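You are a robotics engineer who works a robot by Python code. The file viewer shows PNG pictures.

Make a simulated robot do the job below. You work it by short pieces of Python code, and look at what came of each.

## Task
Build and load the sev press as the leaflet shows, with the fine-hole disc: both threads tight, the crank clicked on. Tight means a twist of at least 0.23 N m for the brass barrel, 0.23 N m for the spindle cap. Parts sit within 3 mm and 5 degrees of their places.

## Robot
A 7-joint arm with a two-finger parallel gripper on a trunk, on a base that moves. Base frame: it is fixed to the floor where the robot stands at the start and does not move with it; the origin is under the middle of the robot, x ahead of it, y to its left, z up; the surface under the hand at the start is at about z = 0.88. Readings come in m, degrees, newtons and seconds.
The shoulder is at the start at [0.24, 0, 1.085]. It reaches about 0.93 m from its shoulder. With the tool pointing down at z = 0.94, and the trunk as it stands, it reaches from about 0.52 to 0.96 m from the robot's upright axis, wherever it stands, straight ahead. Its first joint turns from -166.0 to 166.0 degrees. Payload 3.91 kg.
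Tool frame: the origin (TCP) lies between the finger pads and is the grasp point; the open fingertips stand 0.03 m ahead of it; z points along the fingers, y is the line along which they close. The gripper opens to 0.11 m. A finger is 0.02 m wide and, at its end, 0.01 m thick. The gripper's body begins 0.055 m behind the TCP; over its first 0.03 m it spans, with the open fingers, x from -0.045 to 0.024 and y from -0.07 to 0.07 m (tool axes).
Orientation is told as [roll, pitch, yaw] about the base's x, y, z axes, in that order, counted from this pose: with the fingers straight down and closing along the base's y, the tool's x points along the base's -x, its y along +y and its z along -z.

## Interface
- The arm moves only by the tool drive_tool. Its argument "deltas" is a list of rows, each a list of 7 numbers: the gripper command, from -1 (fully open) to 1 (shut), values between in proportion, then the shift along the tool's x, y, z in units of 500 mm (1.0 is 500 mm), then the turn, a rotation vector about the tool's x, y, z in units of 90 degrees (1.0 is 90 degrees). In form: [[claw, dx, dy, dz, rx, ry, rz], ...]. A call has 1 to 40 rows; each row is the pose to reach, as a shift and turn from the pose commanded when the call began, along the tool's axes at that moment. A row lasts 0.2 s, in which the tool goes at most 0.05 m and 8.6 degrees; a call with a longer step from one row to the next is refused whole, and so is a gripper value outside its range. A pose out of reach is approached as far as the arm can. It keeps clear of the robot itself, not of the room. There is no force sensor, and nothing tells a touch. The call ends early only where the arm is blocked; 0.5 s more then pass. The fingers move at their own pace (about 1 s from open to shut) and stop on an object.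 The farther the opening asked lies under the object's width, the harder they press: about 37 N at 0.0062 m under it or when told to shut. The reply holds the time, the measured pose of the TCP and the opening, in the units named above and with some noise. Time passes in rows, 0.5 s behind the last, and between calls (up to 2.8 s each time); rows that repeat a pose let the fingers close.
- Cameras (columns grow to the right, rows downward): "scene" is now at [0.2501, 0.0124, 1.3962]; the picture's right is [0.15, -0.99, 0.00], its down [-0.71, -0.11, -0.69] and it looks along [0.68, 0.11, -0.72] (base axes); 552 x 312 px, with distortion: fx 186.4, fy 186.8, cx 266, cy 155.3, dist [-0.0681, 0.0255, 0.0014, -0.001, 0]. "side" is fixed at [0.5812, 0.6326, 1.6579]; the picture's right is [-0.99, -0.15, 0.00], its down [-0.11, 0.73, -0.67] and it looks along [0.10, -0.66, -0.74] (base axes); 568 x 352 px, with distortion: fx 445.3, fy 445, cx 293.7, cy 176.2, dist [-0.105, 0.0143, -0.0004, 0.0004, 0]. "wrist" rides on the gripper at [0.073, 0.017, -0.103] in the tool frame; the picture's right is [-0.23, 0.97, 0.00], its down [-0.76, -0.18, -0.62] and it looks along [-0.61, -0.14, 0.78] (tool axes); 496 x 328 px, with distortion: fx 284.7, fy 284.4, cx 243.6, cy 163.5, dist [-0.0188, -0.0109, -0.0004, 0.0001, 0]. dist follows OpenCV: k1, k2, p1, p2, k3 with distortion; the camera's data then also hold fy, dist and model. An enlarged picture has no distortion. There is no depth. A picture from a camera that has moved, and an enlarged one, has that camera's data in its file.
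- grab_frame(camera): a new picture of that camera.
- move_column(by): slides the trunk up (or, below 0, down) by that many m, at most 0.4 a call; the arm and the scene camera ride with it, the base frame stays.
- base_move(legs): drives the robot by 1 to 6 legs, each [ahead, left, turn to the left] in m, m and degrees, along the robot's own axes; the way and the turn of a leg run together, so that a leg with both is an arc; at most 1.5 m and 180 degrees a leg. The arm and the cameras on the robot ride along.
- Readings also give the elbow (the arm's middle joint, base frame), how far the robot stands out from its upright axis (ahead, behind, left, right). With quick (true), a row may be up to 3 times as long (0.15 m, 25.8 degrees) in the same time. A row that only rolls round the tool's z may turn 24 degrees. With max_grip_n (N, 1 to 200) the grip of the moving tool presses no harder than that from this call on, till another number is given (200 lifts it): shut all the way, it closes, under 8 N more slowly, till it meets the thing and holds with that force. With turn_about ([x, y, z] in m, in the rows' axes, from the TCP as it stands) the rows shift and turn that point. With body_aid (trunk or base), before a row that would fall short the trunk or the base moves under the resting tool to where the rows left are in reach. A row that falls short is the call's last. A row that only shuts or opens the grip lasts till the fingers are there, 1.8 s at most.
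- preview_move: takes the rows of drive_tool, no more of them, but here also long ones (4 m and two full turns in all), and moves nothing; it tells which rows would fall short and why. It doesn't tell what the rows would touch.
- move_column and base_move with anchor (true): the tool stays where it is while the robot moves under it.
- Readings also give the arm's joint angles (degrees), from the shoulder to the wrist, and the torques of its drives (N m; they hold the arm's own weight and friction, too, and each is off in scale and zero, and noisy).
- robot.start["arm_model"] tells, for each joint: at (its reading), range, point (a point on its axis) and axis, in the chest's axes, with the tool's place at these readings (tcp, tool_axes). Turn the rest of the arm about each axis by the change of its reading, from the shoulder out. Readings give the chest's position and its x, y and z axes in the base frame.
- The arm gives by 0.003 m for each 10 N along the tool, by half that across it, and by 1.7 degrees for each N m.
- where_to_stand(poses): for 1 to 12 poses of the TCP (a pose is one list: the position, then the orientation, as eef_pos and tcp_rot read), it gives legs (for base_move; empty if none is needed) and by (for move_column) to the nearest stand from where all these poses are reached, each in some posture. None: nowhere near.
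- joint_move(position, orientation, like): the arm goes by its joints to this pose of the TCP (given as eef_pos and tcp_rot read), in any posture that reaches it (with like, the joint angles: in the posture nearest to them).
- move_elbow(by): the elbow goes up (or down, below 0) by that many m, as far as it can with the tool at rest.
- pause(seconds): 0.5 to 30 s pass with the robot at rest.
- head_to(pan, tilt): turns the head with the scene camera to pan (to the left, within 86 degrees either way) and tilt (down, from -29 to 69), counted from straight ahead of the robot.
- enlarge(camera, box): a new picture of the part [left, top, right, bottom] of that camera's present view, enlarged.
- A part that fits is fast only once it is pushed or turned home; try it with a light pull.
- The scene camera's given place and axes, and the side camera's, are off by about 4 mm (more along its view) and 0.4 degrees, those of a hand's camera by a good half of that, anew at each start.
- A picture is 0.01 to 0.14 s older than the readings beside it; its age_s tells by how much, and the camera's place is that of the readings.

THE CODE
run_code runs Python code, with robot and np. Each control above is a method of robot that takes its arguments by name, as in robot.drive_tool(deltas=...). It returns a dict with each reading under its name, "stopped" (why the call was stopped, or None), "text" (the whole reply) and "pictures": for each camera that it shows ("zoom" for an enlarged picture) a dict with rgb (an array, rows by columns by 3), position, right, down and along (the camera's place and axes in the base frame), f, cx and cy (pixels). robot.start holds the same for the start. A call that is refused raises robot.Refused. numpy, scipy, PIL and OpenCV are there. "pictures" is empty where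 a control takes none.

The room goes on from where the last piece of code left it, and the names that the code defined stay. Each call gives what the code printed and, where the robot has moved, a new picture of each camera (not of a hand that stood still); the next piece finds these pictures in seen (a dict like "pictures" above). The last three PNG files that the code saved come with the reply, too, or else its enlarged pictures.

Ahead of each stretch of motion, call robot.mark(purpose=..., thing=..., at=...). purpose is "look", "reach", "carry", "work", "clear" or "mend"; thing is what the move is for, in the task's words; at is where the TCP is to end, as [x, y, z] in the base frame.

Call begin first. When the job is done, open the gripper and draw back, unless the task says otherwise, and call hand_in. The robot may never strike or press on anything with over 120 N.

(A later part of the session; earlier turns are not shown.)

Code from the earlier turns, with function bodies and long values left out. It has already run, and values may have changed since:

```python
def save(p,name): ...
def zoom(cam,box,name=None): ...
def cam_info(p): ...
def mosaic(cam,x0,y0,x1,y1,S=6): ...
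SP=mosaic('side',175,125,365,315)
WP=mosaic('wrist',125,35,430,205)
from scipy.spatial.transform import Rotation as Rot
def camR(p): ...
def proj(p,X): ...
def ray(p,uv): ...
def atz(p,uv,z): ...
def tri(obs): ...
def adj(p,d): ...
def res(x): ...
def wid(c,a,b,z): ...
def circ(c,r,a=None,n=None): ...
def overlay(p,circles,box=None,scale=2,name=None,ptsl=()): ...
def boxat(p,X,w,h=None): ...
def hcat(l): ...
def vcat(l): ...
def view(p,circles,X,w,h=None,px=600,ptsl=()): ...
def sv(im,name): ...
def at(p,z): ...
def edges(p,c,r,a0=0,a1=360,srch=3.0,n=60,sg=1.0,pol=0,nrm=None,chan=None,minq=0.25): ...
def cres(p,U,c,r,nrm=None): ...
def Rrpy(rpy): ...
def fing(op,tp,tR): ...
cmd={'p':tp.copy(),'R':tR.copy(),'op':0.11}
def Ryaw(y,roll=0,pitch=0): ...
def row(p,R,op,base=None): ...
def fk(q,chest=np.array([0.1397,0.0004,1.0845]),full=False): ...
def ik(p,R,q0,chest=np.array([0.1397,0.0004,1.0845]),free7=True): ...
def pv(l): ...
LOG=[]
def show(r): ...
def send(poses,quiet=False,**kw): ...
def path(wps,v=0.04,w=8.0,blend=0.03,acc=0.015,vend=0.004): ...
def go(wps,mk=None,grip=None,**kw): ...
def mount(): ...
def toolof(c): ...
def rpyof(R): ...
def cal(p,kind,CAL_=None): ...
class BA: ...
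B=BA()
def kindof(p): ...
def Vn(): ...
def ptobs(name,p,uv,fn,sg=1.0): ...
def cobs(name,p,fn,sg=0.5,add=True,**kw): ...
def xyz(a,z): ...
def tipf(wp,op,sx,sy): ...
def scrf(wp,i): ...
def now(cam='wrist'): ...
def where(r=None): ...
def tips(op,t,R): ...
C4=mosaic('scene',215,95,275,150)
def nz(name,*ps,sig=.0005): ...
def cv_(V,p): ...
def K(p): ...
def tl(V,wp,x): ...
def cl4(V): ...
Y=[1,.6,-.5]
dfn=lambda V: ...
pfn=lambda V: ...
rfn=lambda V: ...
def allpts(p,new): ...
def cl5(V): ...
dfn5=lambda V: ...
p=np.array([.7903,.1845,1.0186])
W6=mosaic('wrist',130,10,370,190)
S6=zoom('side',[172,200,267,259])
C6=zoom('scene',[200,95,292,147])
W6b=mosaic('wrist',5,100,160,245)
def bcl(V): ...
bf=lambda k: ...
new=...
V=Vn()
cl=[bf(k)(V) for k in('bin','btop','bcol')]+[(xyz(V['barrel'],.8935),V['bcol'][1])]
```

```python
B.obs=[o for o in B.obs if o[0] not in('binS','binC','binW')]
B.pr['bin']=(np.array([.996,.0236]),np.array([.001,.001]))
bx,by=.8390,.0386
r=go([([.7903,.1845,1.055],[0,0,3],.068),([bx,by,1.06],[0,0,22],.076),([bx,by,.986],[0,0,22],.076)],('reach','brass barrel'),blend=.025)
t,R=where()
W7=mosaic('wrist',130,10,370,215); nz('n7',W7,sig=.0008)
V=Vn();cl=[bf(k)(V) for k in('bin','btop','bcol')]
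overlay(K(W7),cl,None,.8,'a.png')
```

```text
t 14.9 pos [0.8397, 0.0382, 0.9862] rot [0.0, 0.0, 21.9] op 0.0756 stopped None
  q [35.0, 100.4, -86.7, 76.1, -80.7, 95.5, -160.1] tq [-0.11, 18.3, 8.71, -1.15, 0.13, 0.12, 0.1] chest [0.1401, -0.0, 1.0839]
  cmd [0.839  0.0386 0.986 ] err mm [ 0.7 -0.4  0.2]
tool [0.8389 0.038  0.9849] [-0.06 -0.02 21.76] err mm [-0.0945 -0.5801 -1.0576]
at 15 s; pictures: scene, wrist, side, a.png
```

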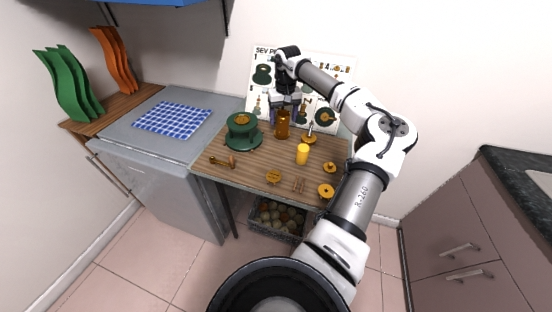

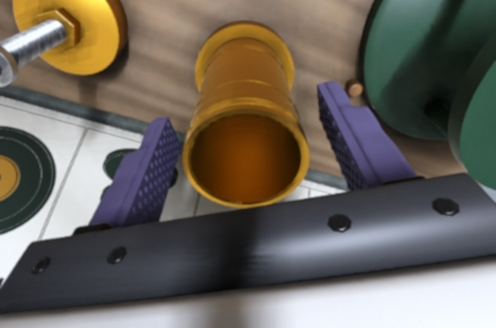

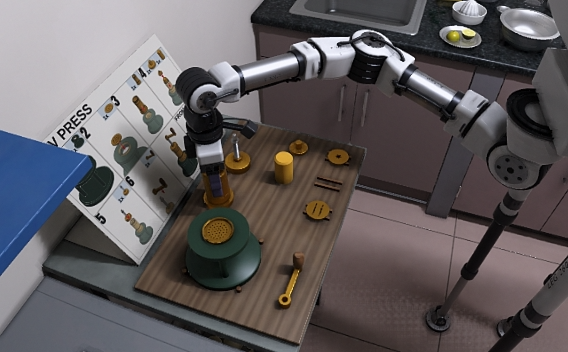

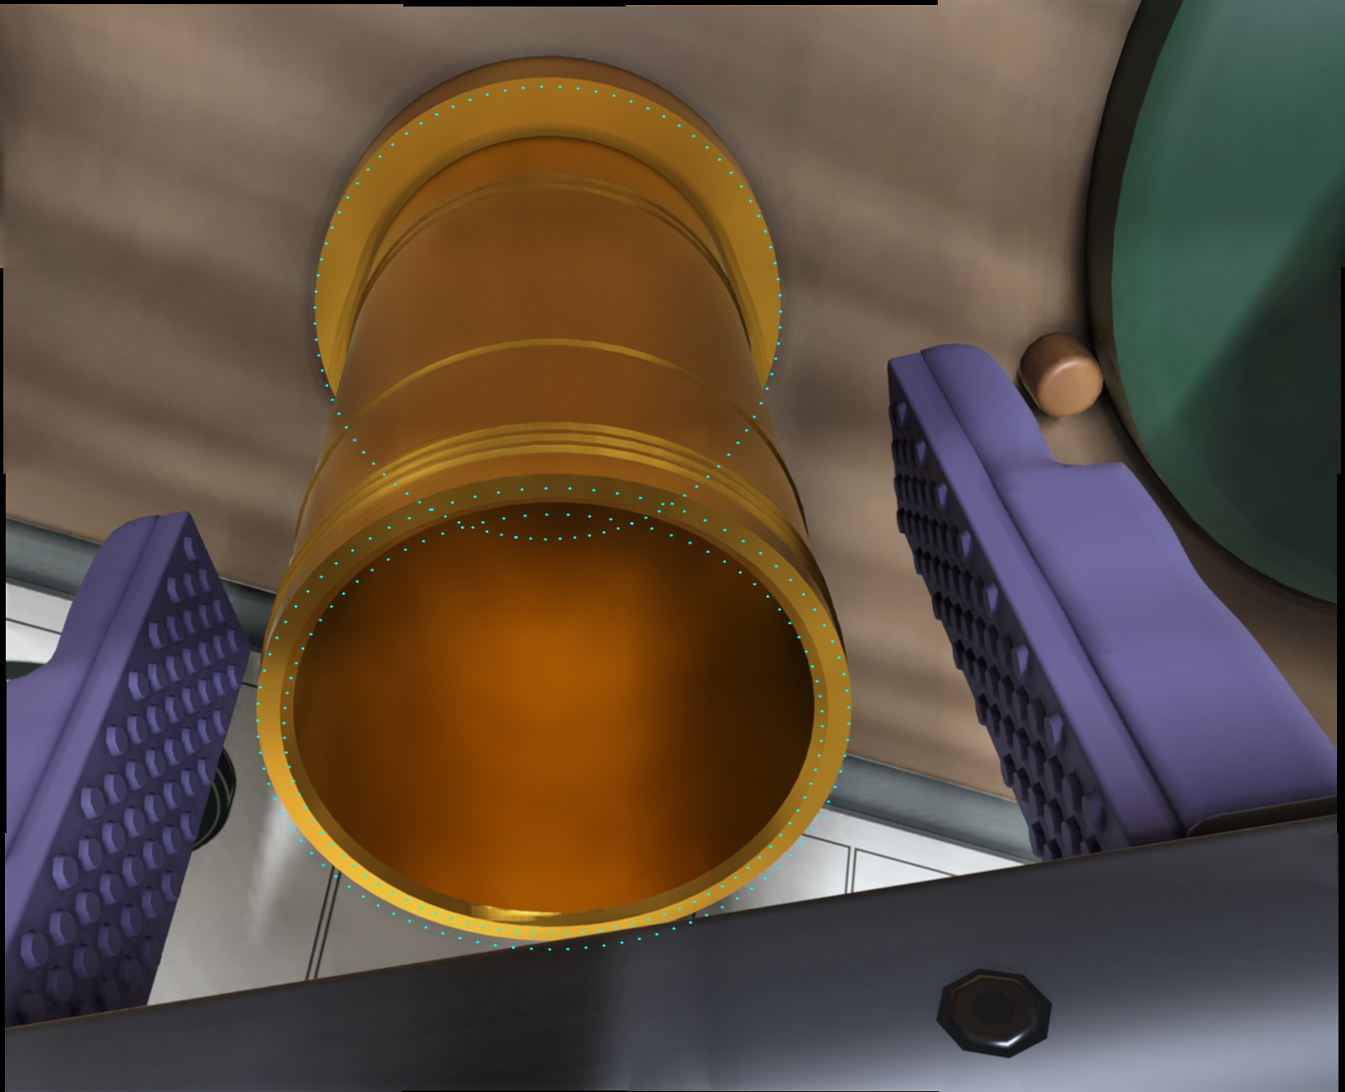

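```python
B.v['n7']=np.array([.0008,.0002,.0008])
new=[cobs('btW7',W7,bf('btop'),srch=8,pol=-1,chan=Y,a0=a,a1=b,sg=1.2,n=30) for a,b in((75,140),(-140,-75))]+[cobs('btW7',W7,bf('btop'),srch=8,pol=1,chan=[1,0,0],a0=-25,a1=25,sg=1.2,n=20),
cobs('bcW7',W7,bf('bcol'),srch=8,pol=-1,chan=Y,a0=-100,a1=100,sg=1.2)]
B.solve();B.report(['wrist','stand','barrel','bin','btop','bcol','n7'],obs=False)
V=Vn();print([(o[0],round(float(np.linalg.norm(o[1](V))),1)) for o in new])
def intool(X,wp):
    V=Vn(); t,R=toolof(wp); return R.T@(np.array(X)-tl(V,wp,[0,0,0]))
print('rim in tool',intool(bf('btop')(V)[0],W7),'collar',intool(bf('bcol')(V)[0],W7),tl(V,W7,[0,0,0]))
overlay(K(W7),[bf(k)(V) for k in('btop','bcol')],None,.7,'a.png',allpts(W7,new))
```

```text
wrist [ 0.2531 -0.557   2.2412 -1.3684 -1.9594  2.2238] +- [0.46 0.41 0.66 0.57 1.04 1.29]
stand [791.0961 184.3443] +- [0.61 0.54]
barrel [838.9601  38.5568] +- [0.64 0.56]
bin [995.9837  23.6   ] +- [0.65 1.  ]
btop [996.6     25.9575] +- [10.    0.08]
bcol [902.9439  33.0141] +- [0.73 0.1 ]
n7 [0.7349 0.1497 0.4519] +- [0.49 0.41 0.44]
[('btW7', 0.4), ('btW7', 1.4), ('btW7', 0.4), ('bcW7', 0.9)]
rim in tool [ 0.0004  0.0007 -0.0105] collar [0.0005 0.0008 0.0825] [0.8396 0.0381 0.9855]
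at 15 s; pictures: a.png
```

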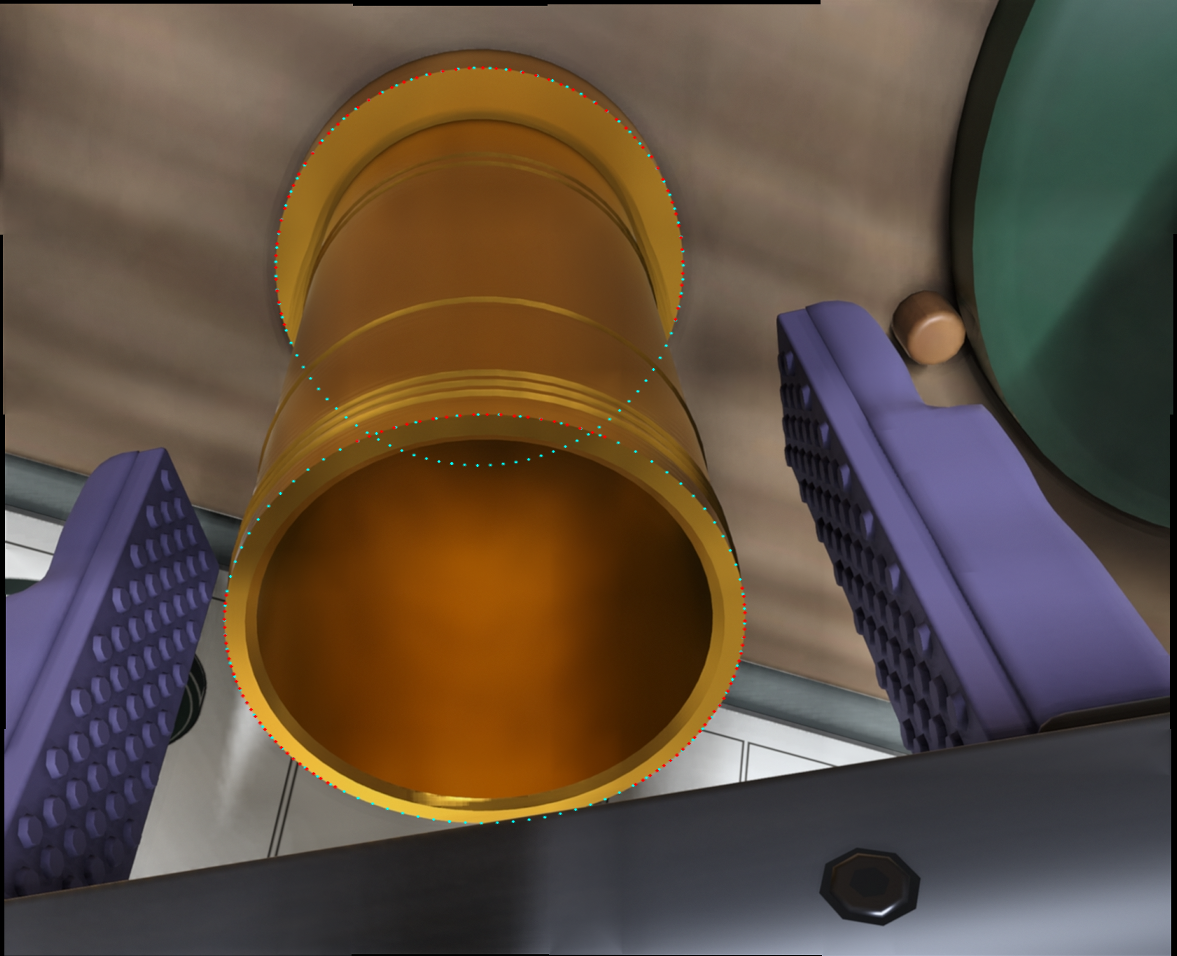

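```python
p=cmd['p'].copy()
robot.mark(purpose='reach',thing='brass barrel',at=list(p))
r=send([(p,Ryaw(22),0.0)],max_grip_n=200)
sx_,sy_=.7908,.1844
r=go([([bx,by,1.105],[0,0,24],0),([sx_,sy_,1.108],[0,0,42],0),([sx_,sy_,1.088],[0,0,42],0)],('carry','brass barrel'),blend=.035,v=.035,acc=.01,vend=.002)
t,R=where()
W8=mosaic('wrist',130,5,370,215); nz('n8',W8,sig=.0008); S8=mosaic('side',180,175,260,260); C8=mosaic('scene',215,85,275,140)
V=Vn()
def bt(V,wp): return [(tl(V,wp,[.0003,0,-.0105]),.026),(tl(V,wp,[.0003,0,.0825]),.033),(tl(V,wp,[.0003,0,.0925]),.033)]
cl=bt(V,W8)+[pfn(V),rfn(V)]
sv(hcat([view(K(p_),cl,xyz(B.v['stand'],1.01),.065,.075,px=660) for p_ in(W8,S8,C8)]),'a.png')
```

```text
t 16.1 pos [0.8394, 0.0383, 0.9862] rot [-0.1, 0.0, 21.9] op 0.0516 stopped None
  q [35.0, 100.4, -86.8, 76.2, -80.7, 95.5, -160.0] tq [0.1, 18.19, 8.67, -1.02, 0.14, -0.19, 0.08] chest [0.1401, -0.0, 1.0839]
  cmd [0.839  0.0386 0.986 ] err mm [ 0.4 -0.3  0.2]
t 19.0 pos [0.7901, 0.1846, 1.0883] rot [0.1, 0.0, 41.9] op 0.0516 stopped None
  q [20.7, 108.4, -81.2, 74.1, -74.2, 103.0, -165.2] tq [-0.07, 19.33, 9.89, -2.73, 0.07, -0.01, 0.06] chest [0.1398, -0.0001, 1.085]
  cmd [0.7908 0.1844 1.088 ] err mm [-0.7  0.2  0.3]
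tool [0.7898 0.1841 1.0895] [ 0.04 -0.04 41.89] err mm [-1.0403 -0.2799  1.5404]
at 19 s; pictures: scene, wrist, side, a.png
```

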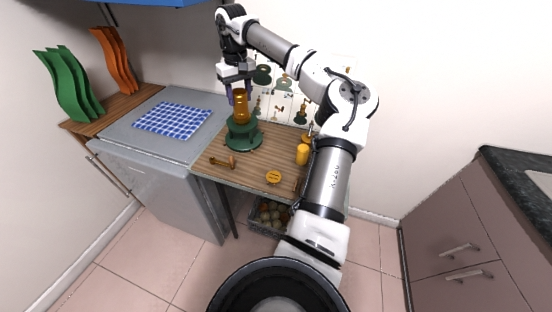

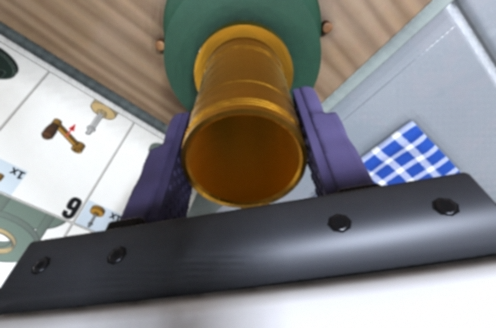

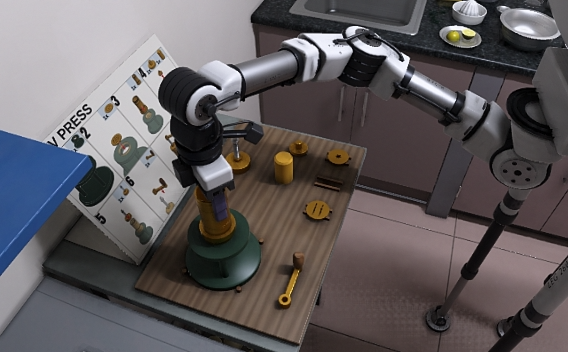

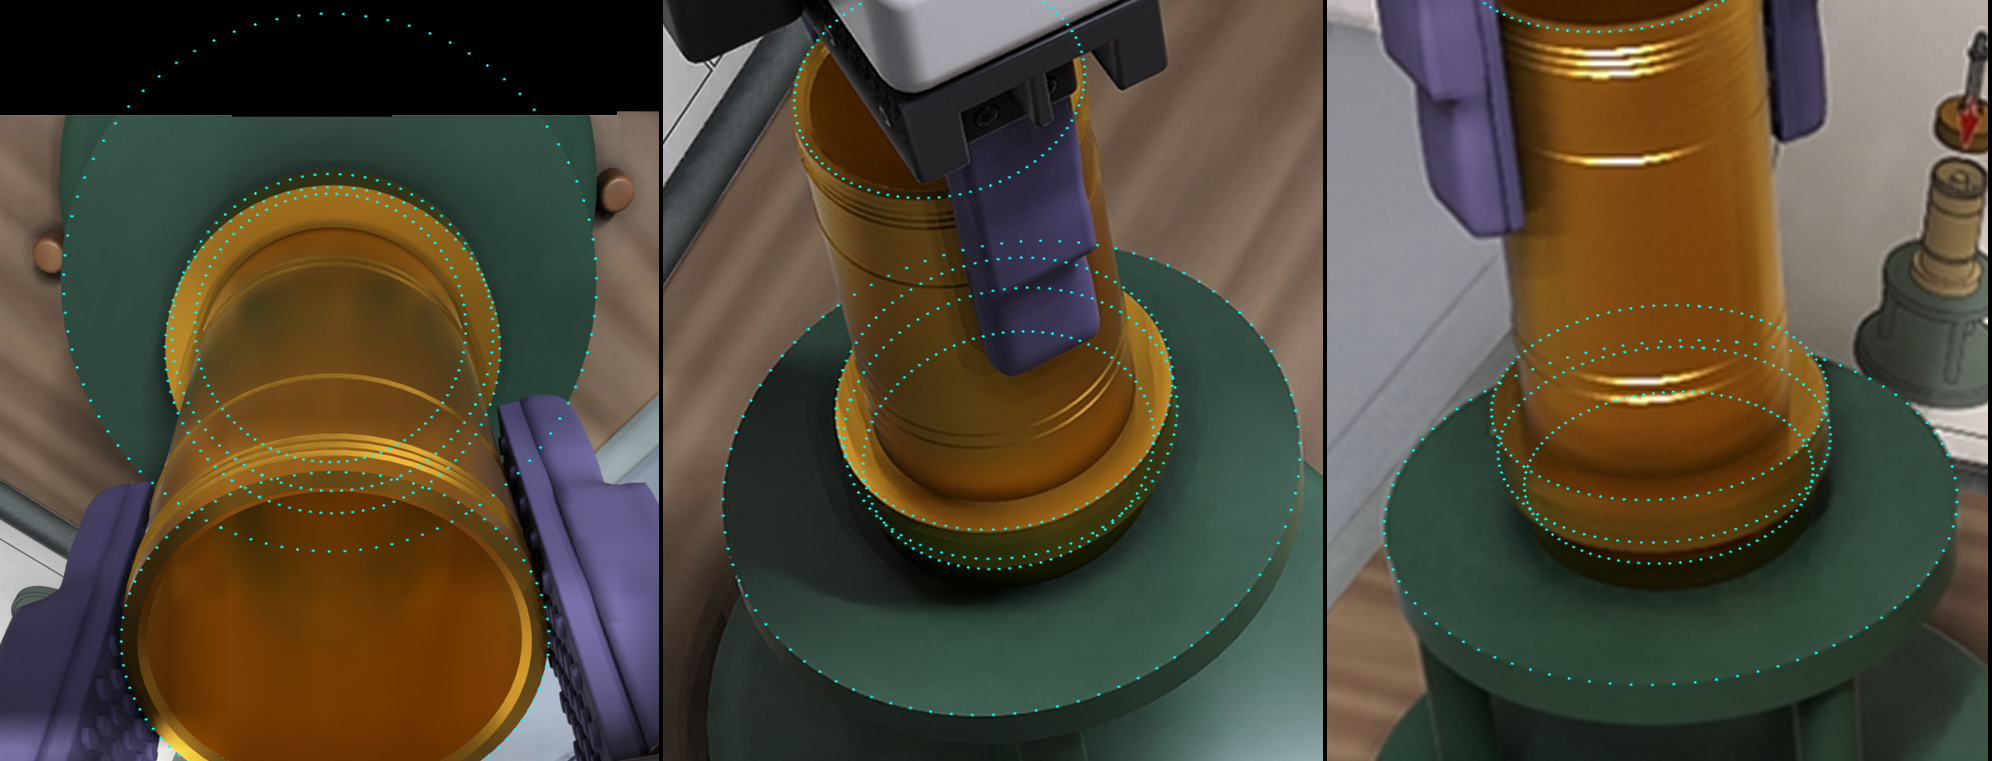

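```python
B.add('bit',[.0003,0,.0825],.003); B.add('btt',[.0003,0,-.0105],.003); B.v['n8']=np.array([0,0,-.001])
cf=lambda V:(tl(V,W8,V['bit']),V['bcol'][1]); tf=lambda V:(tl(V,W8,V['btt']),V['btop'][1])
new=[cobs('c8W',W8,cf,srch=7,pol=-1,chan=Y,a0=-100,a1=100,sg=1.),cobs('c8S',S8,cf,srch=4,pol=-1,chan=Y,a0=-110,a1=120,sg=.6),
 cobs('c8C',C8,cf,srch=4,pol=-1,chan=Y,a0=80,a1=125,sg=.8,n=15),cobs('c8C',C8,cf,srch=4,pol=-1,chan=Y,a0=-125,a1=-80,sg=.8,n=15),
 cobs('p8W',W8,pfn,srch=10,a0=70,a1=115,sg=1.2,n=20),cobs('p8W',W8,pfn,srch=10,a0=-115,a1=-80,sg=1.2,n=20),
 cobs('t8W',W8,tf,srch=8,pol=1,chan=[1,0,0],a0=-25,a1=25,sg=1.2,n=20),cobs('t8W',W8,tf,srch=8,pol=-1,chan=Y,a0=100,a1=140,sg=1.2,n=20),cobs('t8W',W8,tf,srch=8,pol=-1,chan=Y,a0=-140,a1=-100,sg=1.2,n=20),
 cobs('t8S',S8,tf,srch=4,pol=-1,chan=Y,a0=-120,a1=-75,sg=.8,n=15)]
B.obs.append(('len',lambda V:np.array([(V['bit'][2]-V['btt'][2]-(V['bin'][0]-V['bcol'][0]))/.0001])))
B.solve();B.report(['wrist','stand','ring','n8','bit','btt'],obs=False)
V=Vn();print([(o[0],round(float(np.linalg.norm(o[1](V))),1)) for o in new if o])
print('collar - ring',cf(V)[0]-rfn(V)[0],'tool',tl(V,W8,[0,0,0]))
cl=[cf(V),tf(V),pfn(V),(cf(V)[0]-[0,0,.012],.033)]
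sv(hcat([view(K(p_),cl,xyz(B.v['stand'],1.01),.065,.075,px=660,ptsl=allpts(p_,new)) for p_ in(W8,S8,C8)]),'a.png')
```

```text
wrist [ 0.2905 -0.6338  2.3843 -1.4462 -3.0473  2.3427] +- [0.43 0.4  0.64 0.56 0.94 1.28]
stand [791.16   184.1895] +- [0.55 0.5 ]
ring [987.8576  29.0012] +- [0.65 0.06]
n8 [ 0.3146  0.3526 -0.412 ] +- [0.44 0.41 0.37]
bit [ 0.5365  0.0982 82.6073] +- [0.21 0.11 0.61]
btt [  0.3199  -0.2382 -10.0644] +- [0.21 0.09 0.58]
[('c8W', 1.2), ('c8S', 1.0), ('c8C', 0.7), ('c8C', 5.0), ('p8W', 2.5), ('p8W', 0.4), ('t8W', 0.8), ('t8W', 0.8), ('t8W', 0.7), ('t8S', 1.6)]
collar - ring [-0.0015 -0.      0.0187] tool [0.7902 0.1844 1.0892]
at 19 s; pictures: a.png
```

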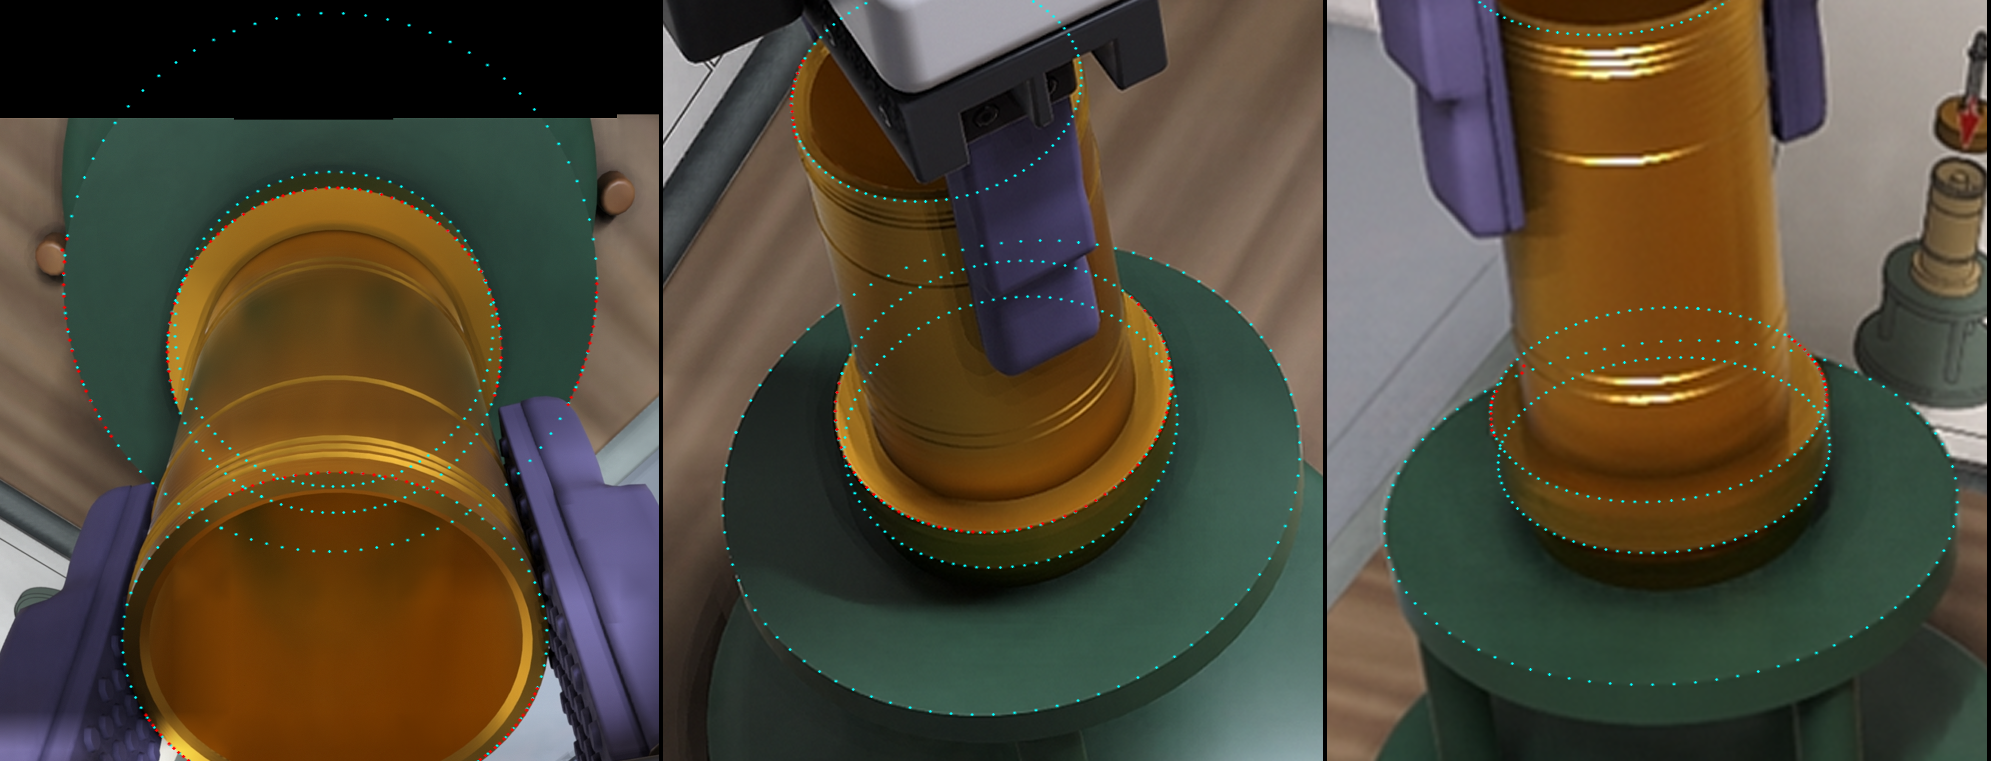

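```python
B.obs=[o for o in B.obs if np.linalg.norm(o[1](V))<4.5]
r=go([([.7912,.1844,1.085],[0,0,42],0),([.7912,.1844,1.0755],[0,0,42],0)],('carry','brass barrel'),blend=.001,v=.003,acc=.003,vend=.001)
t,R=where()
def snapS(box=[172,195,267,254]): return zoom('side',box)
def snapC(box=[196,90,288,142]): return zoom('scene',box)
def colfit(S_,C_,guess,name='a.png'):
    B.add('tmp',guess); fn=lambda V:(V['tmp'],.033)
    for it in range(2):
        ob=[cobs('s',S_,fn,srch=6 if it==0 else 3,pol=-1,chan=Y,a0=-110,a1=120,sg=.6,add=False),
            cobs('c',C_,lambda V:(V['tmp']-[0,0,.012],.033),srch=5 if it==0 else 3,pol=-1,chan=Y,a0=-80,a1=80,sg=.8,add=False)]
        B.solve(['tmp'],ob)
    V=Vn(); c=B.v.pop('tmp'); print('collar top - plate centre mm',(c-pfn(V)[0])*1000,[round(float(np.linalg.norm(o[1](V))),1) for o in ob])
    cl=[(c,.033),(c-[0,0,.012],.033),pfn(V)]
    sv(hcat([view(K(p_),cl,xyz(B.v['stand'],.985),.085,.065,px=900,ptsl=allpts(p_,ob)) for p_ in(S_,C_)]),name); return c
S9=mosaic('side',180,195,265,280);C9=mosaic('scene',215,95,275,140)
c=colfit(S9,C9,[.7912,.1842,max(t[2],1.0755)-.0826])
```

```text
t 20.1 pos [0.7916, 0.1861, 1.0801] rot [0.1, 0.0, 41.9] op 0.0516 stopped None
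  q [20.8, 107.6, -81.7, 74.7, -74.8, 102.2, -165.1] tq [0.08, 16.19, 7.15, -1.24, 0.37, 0.25, 0.24] chest [0.1399, 0.0008, 1.0856]
  cmd [0.7912 0.1844 1.0755] err mm [0.4 1.7 4.6]
tool [0.7915 0.1835 1.0785] [-0.18  0.01 41.86] err mm [ 0.2799 -0.8792  3.0411]
collar top - plate centre mm [ 0.0061  0.2144 16.3594] [0.7, 2.9]
at 20 s; pictures: scene, wrist, side, a.png
```

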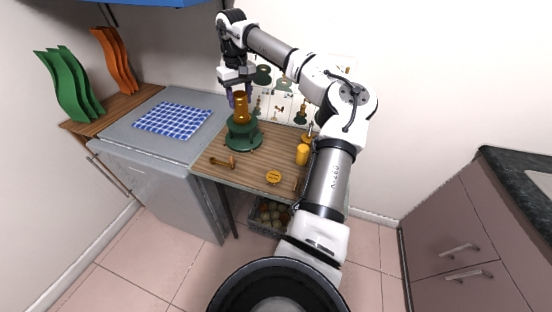

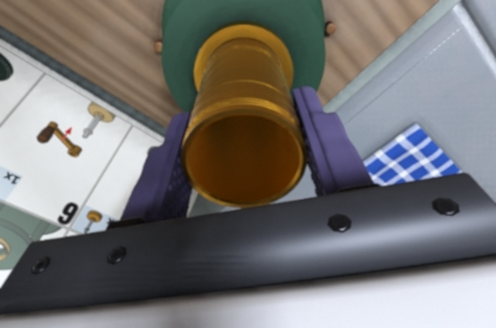

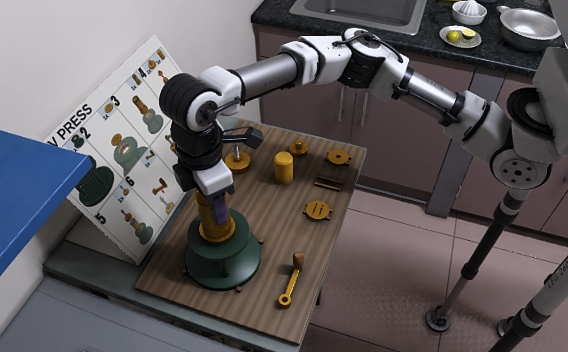

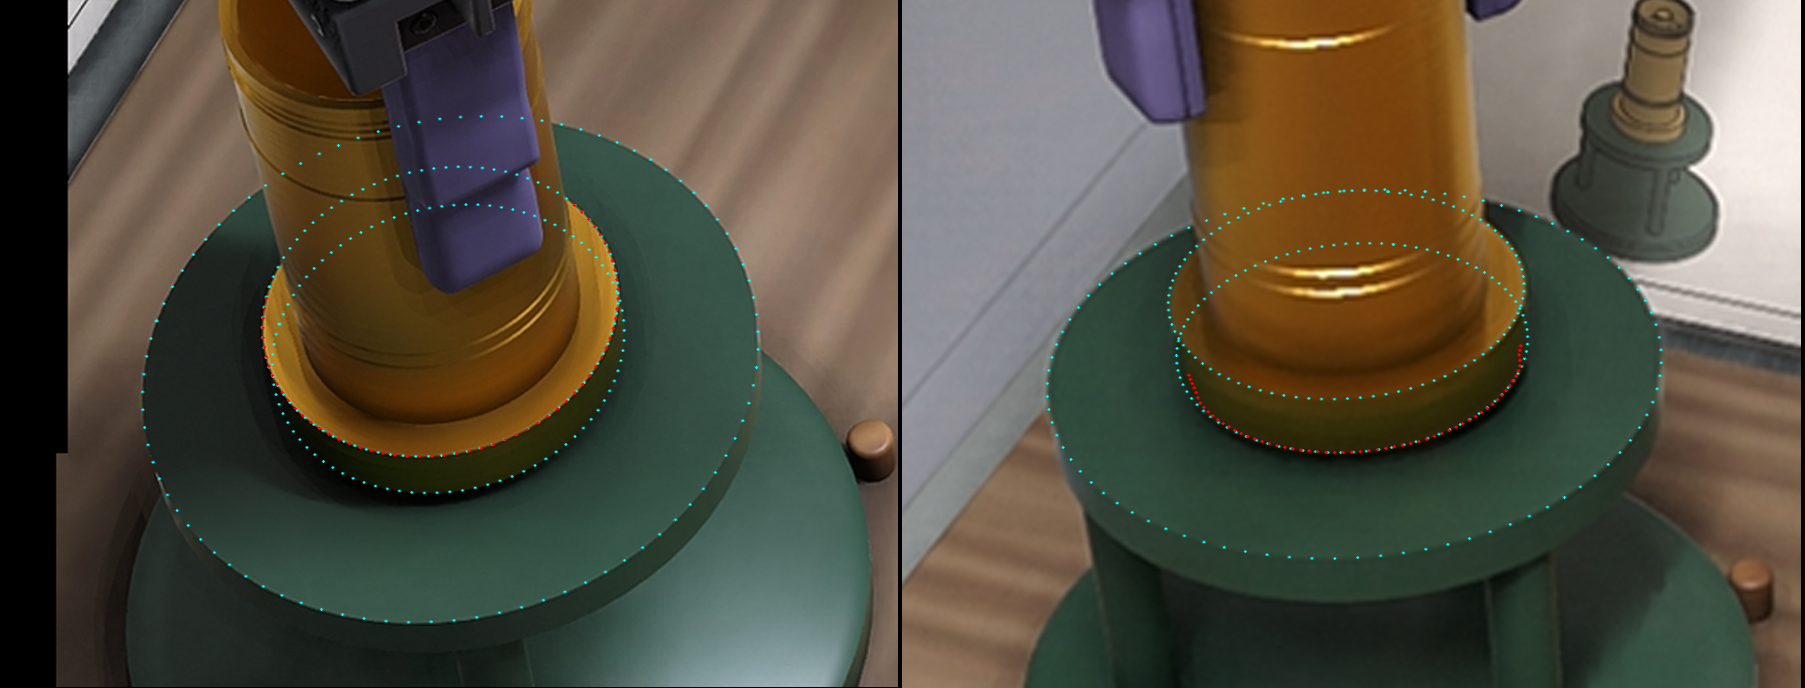

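```python
def twist(deg,step=20,quiet=False,ease=True):
    """pure roll about the tool's z; positive = clockwise from above"""
    n=int(np.ceil(abs(deg)/step))+(1 if ease and abs(deg)>40 else 0)
    w=np.ones(n)
    if ease and n>3: w[0]=w[-1]=.5
    a=np.cumsum(w)/w.sum()*deg
    cl=float(np.clip(1-2*cmd['op']/.11,-1,1))
    r=robot.drive_tool(deltas=[[cl,0,0,0,0,0,float(x/90)] for x in a])
    cmd['R']=cmd['R']@Rot.from_rotvec([0,0,np.radians(deg)]).as_matrix(); r['cmd']=dict(cmd); LOG.append(r)
    lag=(r['tcp_rot'][2]-rpyof(cmd['R'])[2]+180)%360-180
    if r['stopped'] or 'short' in r['text']: print(r['text'])
    print('t',r['clock'],'pos',r['eef_pos'],'rot',r['tcp_rot'],'lag %.1f'%lag,'q7',r['joint angles'][6],'tq',r['joint torques'],'op',r['opening'])
    return r,lag
robot.mark(purpose='work',thing='brass barrel',at=list(cmd['p']))
r,lag=twist(200)
S9=mosaic('side',180,195,265,280);C9=mosaic('scene',215,95,275,140)
c=colfit(S9,C9,[.7912,.1842,r['eef_pos'][2]-.0826])
```

```text
t 22.7 pos [0.7915, 0.1854, 1.0797] rot [0.0, 0.0, -158.2] lag -0.2 q7 32.7 tq [1.56, 16.67, 7.0, -3.98, -0.67, -0.33, 0.16] op 0.0516
collar top - plate centre mm [-0.0188  0.2953 15.3672] [0.7, 2.6]
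at 23 s; pictures: scene, wrist, side, a.png
```

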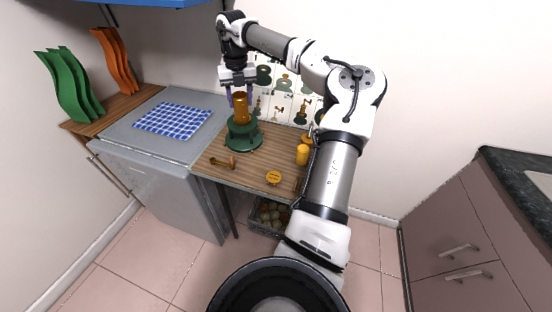

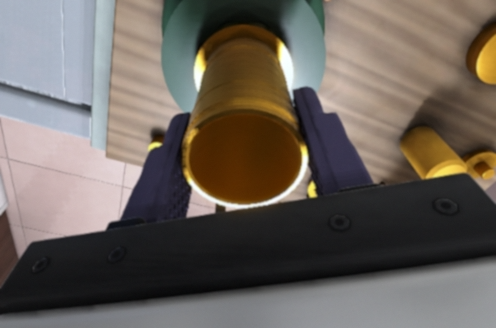

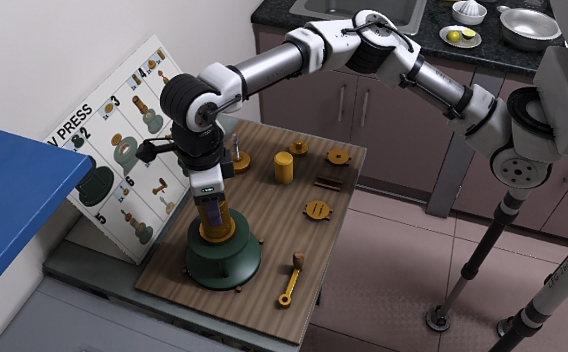

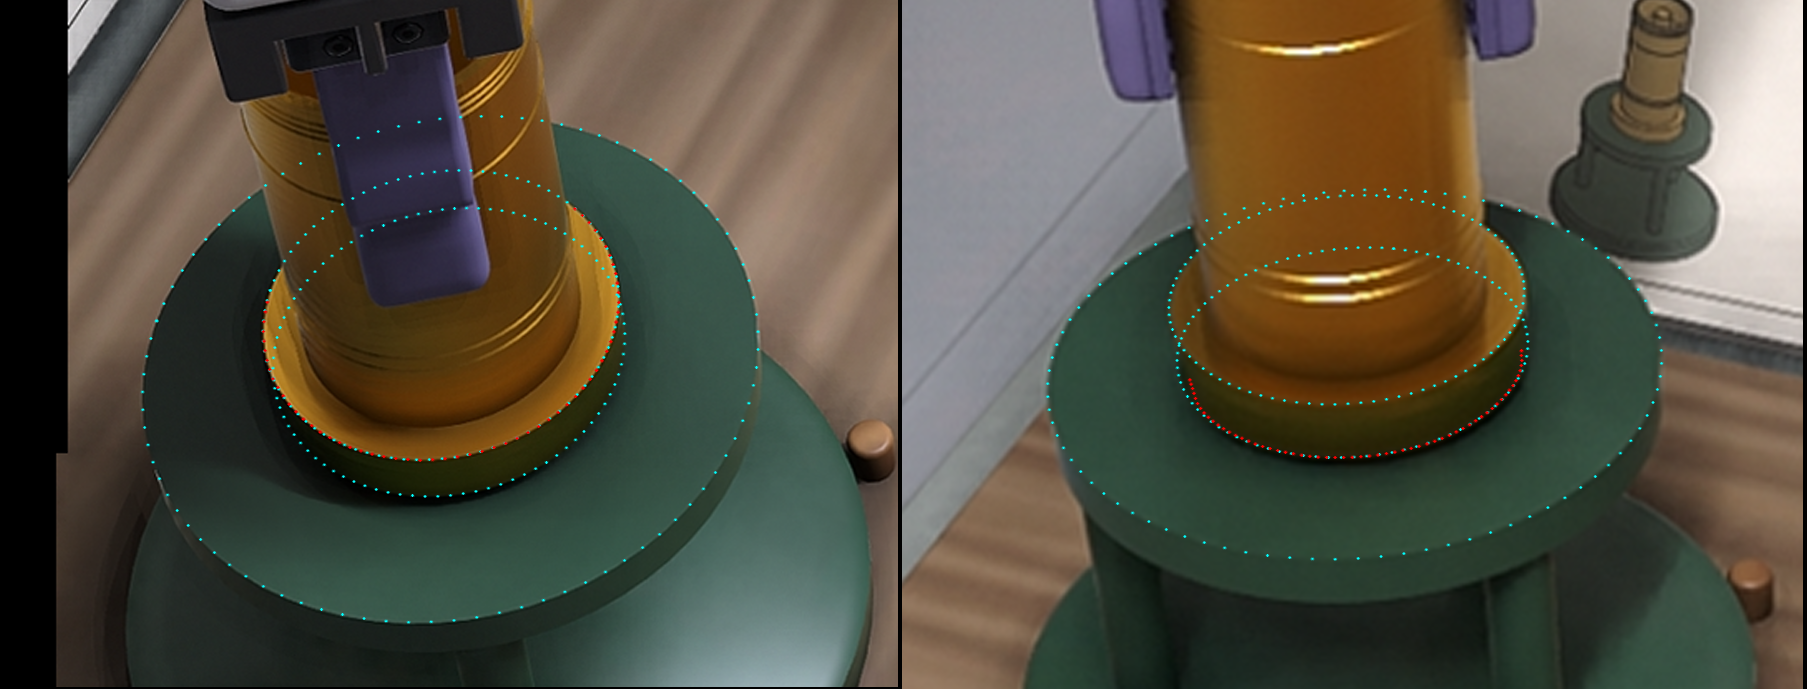

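```python
for d in (55,40,40):
    r,lag=twist(d)
    if abs(r['joint torques'][6])>0.42 or lag>0.8 or r['stopped']: break
S9=mosaic('side',180,195,265,295);C9=mosaic('scene',215,95,275,155)
c=colfit(S9,C9,[.7912,.1842,r['eef_pos'][2]-.0826])
```

```text
t 24.0 pos [0.7915, 0.1858, 1.0794] rot [0.1, 0.2, 146.8] lag -0.2 q7 88.2 tq [0.97, 16.4, 7.11, -4.31, -0.62, -0.12, 0.18] op 0.0516
t 24.8 pos [0.7917, 0.1859, 1.0792] rot [0.0, 0.2, 106.8] lag -0.2 q7 128.0 tq [1.15, 15.58, 5.61, -2.84, -0.29, 0.71, 0.21] op 0.0516
t 25.6 pos [0.7918, 0.1868, 1.0775] rot [-0.1, 0.0, 67.1] lag 0.1 q7 166.1 tq [1.44, 16.41, 6.86, -4.11, -0.17, 0.7, 0.13] op 0.0516
collar top - plate centre mm [-0.0342  0.2892 14.705 ] [0.8, 2.2]
at 26 s; pictures: scene, wrist, side, a.png
```

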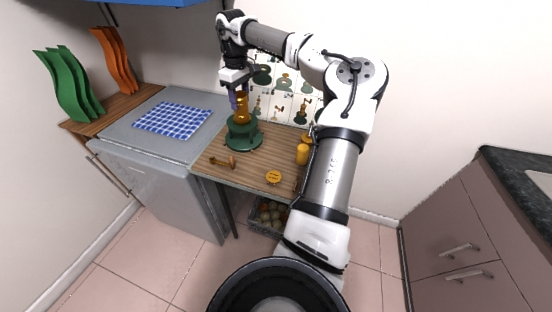

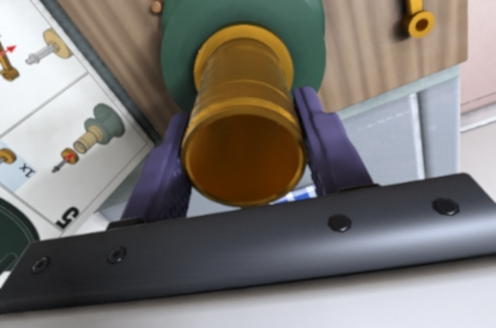

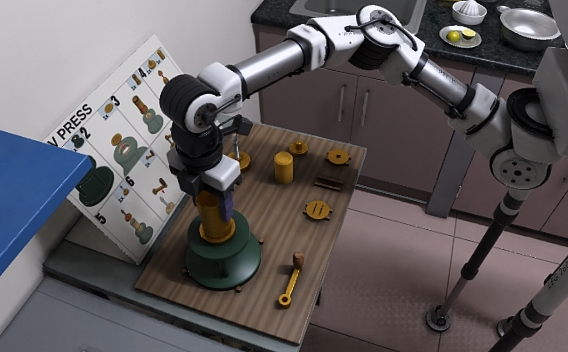

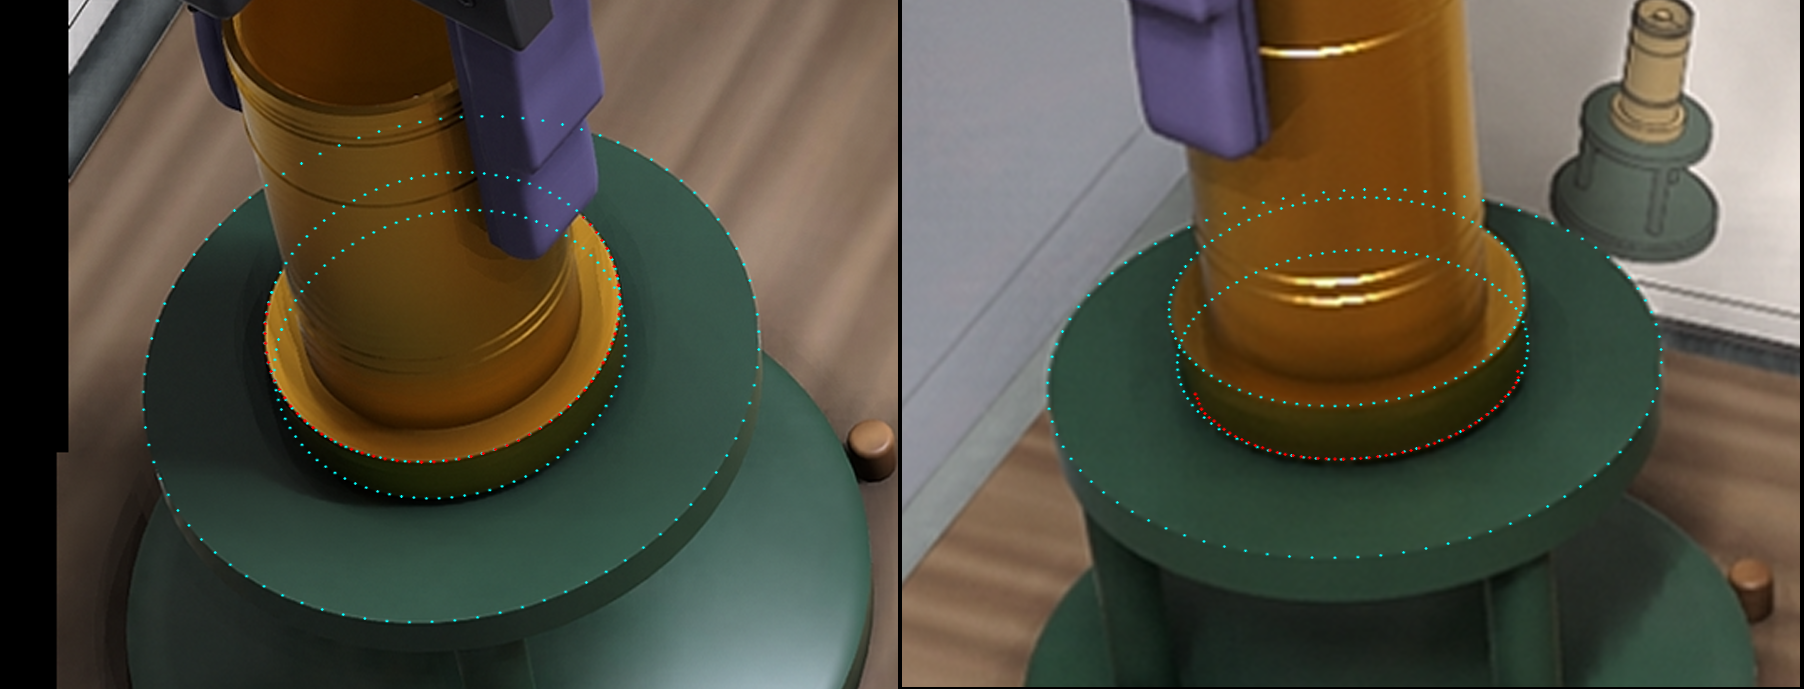

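```python
def setgrip(op,**kw):
    r=robot.drive_tool(deltas=[[float(np.clip(1-2*op/.11,-1,1)),0,0,0,0,0,0]],**kw); cmd['op']=op; r['cmd']=dict(cmd); LOG.append(r); print('grip',r['opening'],r['eef_pos'],r['joint torques']); return r
robot.mark(purpose='work',thing='brass barrel',at=list(cmd['p']))
setgrip(.066)
r,lag=twist(-330,step=23.5)
t,R=where()
W9=mosaic('wrist',130,5,370,215); V=Vn()
B.add('tmp',[0,0,-.019]); fn=lambda V:(tl(V,W9,V['tmp']),.026)
overlay(K(W9),[fn(Vn())],None,.7,'a.png')
```

```text
grip 0.0657 [0.7915, 0.1831, 1.0763] [-0.03, 17.36, 8.13, -3.74, 0.11, -0.08, 0.12]
t 30.0 pos [0.7918, 0.1851, 1.0779] rot [0.2, -0.1, 37.1] lag 0.1 q7 -159.4 tq [0.22, 17.4, 8.07, -0.69, -0.03, 0.01, 0.16] op 0.0657
tool [0.7913 0.1842 1.077 ] [ 0.07 -0.21 36.94] err mm [ 0.1224 -0.2053  1.537 ]
at 30 s; pictures: scene, wrist, side, a.png
```

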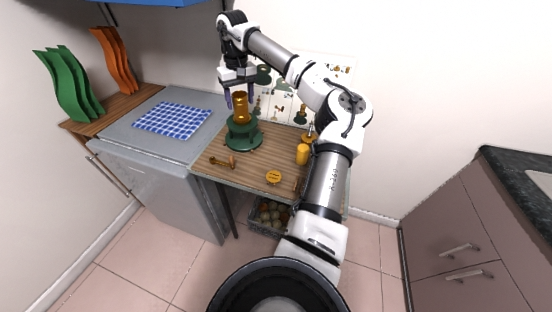

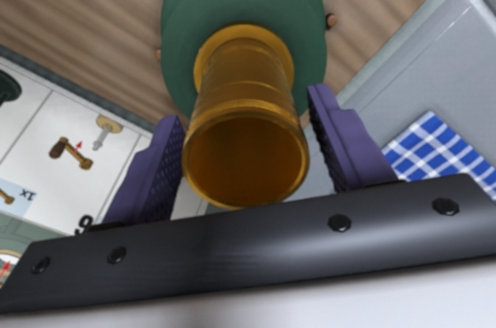

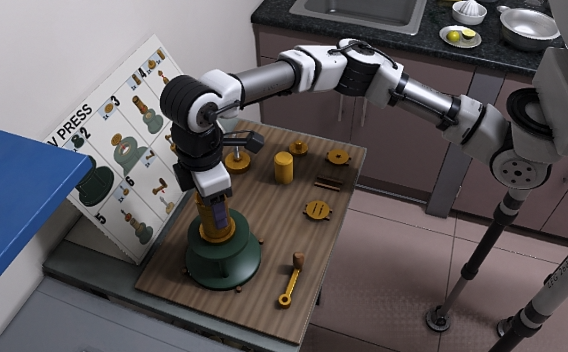

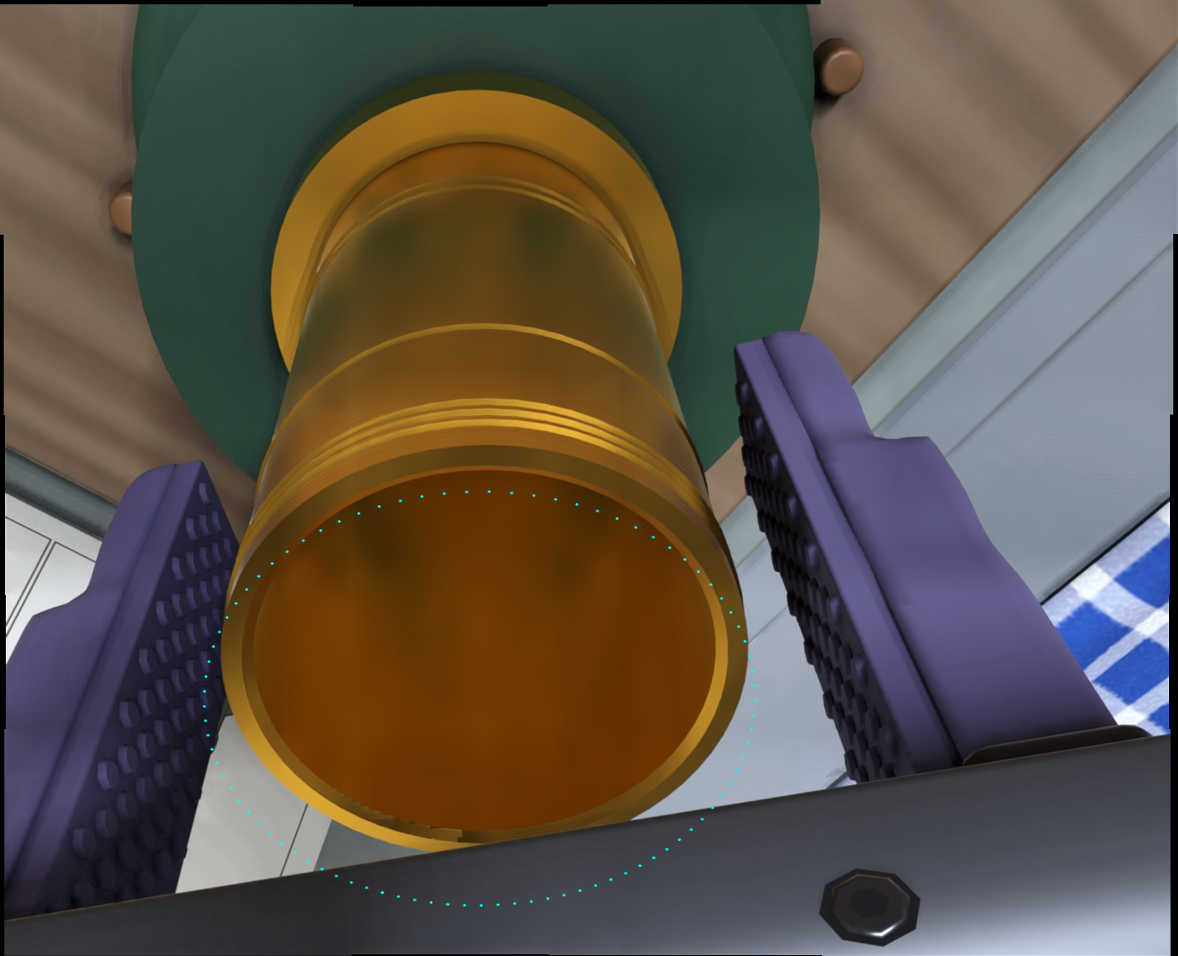

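```python
def fitc(views,guess,r,fixz=False,sr=(10,5,3)):
    """views: list of (pic,kwargs[,dz,r]); fits a level circle's centre"""
    B.add('tmp',guess); B.pr.pop('tmp',None)
    if fixz: B.pr['tmp']=(np.array(guess,float),np.array([1,1,1e-5]))
    for s_ in sr:
        ob=[]
        for v in views:
            dz=v[2] if len(v)>2 else 0; rr=v[3] if len(v)>3 else r
            kw=dict(pol=-1,chan=Y,sg=1,n=30); kw.update(v[1]); k=1 if kindof(v[0])=='wrist' else .45
            o=cobs('x',v[0],lambda V,dz=dz,rr=rr:(V['tmp']+[0,0,dz],rr),srch=max(s_*k,2.5),add=False,**kw)
            if o: ob.append(o)
        B.solve(['tmp'],ob)
    V=Vn(); e=[round(float(np.linalg.norm(o[1](V))),1) for o in ob]; c=B.v.pop('tmp'); B.pr.pop('tmp',None)
    return c,ob,e
c,ob,e=fitc([(W9,dict(a0=100,a1=150)),(W9,dict(a0=-150,a1=-100)),(W9,dict(a0=-25,a1=25,pol=1,chan=[1,0,0]))],tl(Vn(),W9,[0,0,-.012]),.026,sr=(14,6))
print(c,intool(c,W9),e)
setgrip(0)
send([(cmd['p']-[0,0,.003],cmd['R'],0)])
tot=335
for d in (45,45,45,45,45,45,45):
    r,lag=twist(d); tot+=d
    if abs(r['joint torques'][6])>0.34 or lag>0.8 or r['stopped']: break
print(tot)
S9=mosaic('side',180,195,265,295);C9=mosaic('scene',215,95,275,155)
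c=colfit(S9,C9,[.7912,.1842,.9945])
```

```text
[0.7908 0.1842 1.0891] [ 0.0004  0.0004 -0.012 ] [2.0, 4.2, 1.8]
grip 0.0516 [0.7914, 0.1856, 1.0776] [0.72, 18.42, 8.77, -0.91, -0.15, 0.01, 0.26]
t 32.1 pos [0.7914, 0.1856, 1.0776] rot [0.1, -0.2, 37.1] op 0.0516 stopped None
  q [20.4, 103.8, -77.2, 75.2, -79.5, 105.3, -159.3] tq [0.03, 14.86, 5.88, -0.79, 0.19, 0.61, 0.05] chest [0.1394, 0.0004, 1.0854]
  cmd [0.7912 0.1844 1.0725] err mm [0.2 1.2 5.1]
t 33.3 pos [0.7915, 0.1853, 1.0774] rot [0.1, -0.2, -7.8] lag 0.2 q7 -114.8 tq [-0.67, 15.68, 6.96, 0.87, 0.34, -0.72, 0.17] op 0.0516
t 34.4 pos [0.7921, 0.1846, 1.0749] rot [0.1, -0.2, -53.0] lag 0.0 q7 -70.2 tq [-0.52, 15.4, 7.05, -1.22, 0.14, -1.08, 0.15] op 0.0516
t 35.5 pos [0.7917, 0.1845, 1.0747] rot [0.0, -0.1, -98.0] lag 0.0 q7 -26.0 tq [-0.26, 16.27, 6.87, -3.29, -0.12, -0.06, 0.18] op 0.0516
t 36.8 pos [0.7901, 0.1856, 1.0762] rot [0.1, -0.2, -143.0] lag 0.0 q7 18.1 tq [0.13, 15.44, 6.33, -4.77, -0.57, -0.79, 0.1] op 0.0516
t 38.1 pos [0.7901, 0.186, 1.0759] rot [0.0, 0.0, 171.8] lag -0.2 q7 63.0 tq [1.0, 16.18, 6.12, -4.28, -0.65, 0.0, 0.29] op 0.0516
t 39.5 pos [0.7911, 0.1864, 1.0748] rot [-0.1, 0.1, 126.9] lag -0.1 q7 108.0 tq [1.51, 16.89, 6.77, -4.84, -0.67, 0.13, 0.22] op 0.0516
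t 40.7 pos [0.7915, 0.1864, 1.0746] rot [0.0, 0.1, 82.3] lag 0.3 q7 152.3 tq [1.18, 16.29, 6.85, -3.2, -0.26, 0.41, 0.19] op 0.0516
650
collar top - plate centre mm [-0.2621  0.9521 14.1762] [1.5, 3.9]
at 41 s; pictures: scene, wrist, side, a.png
```

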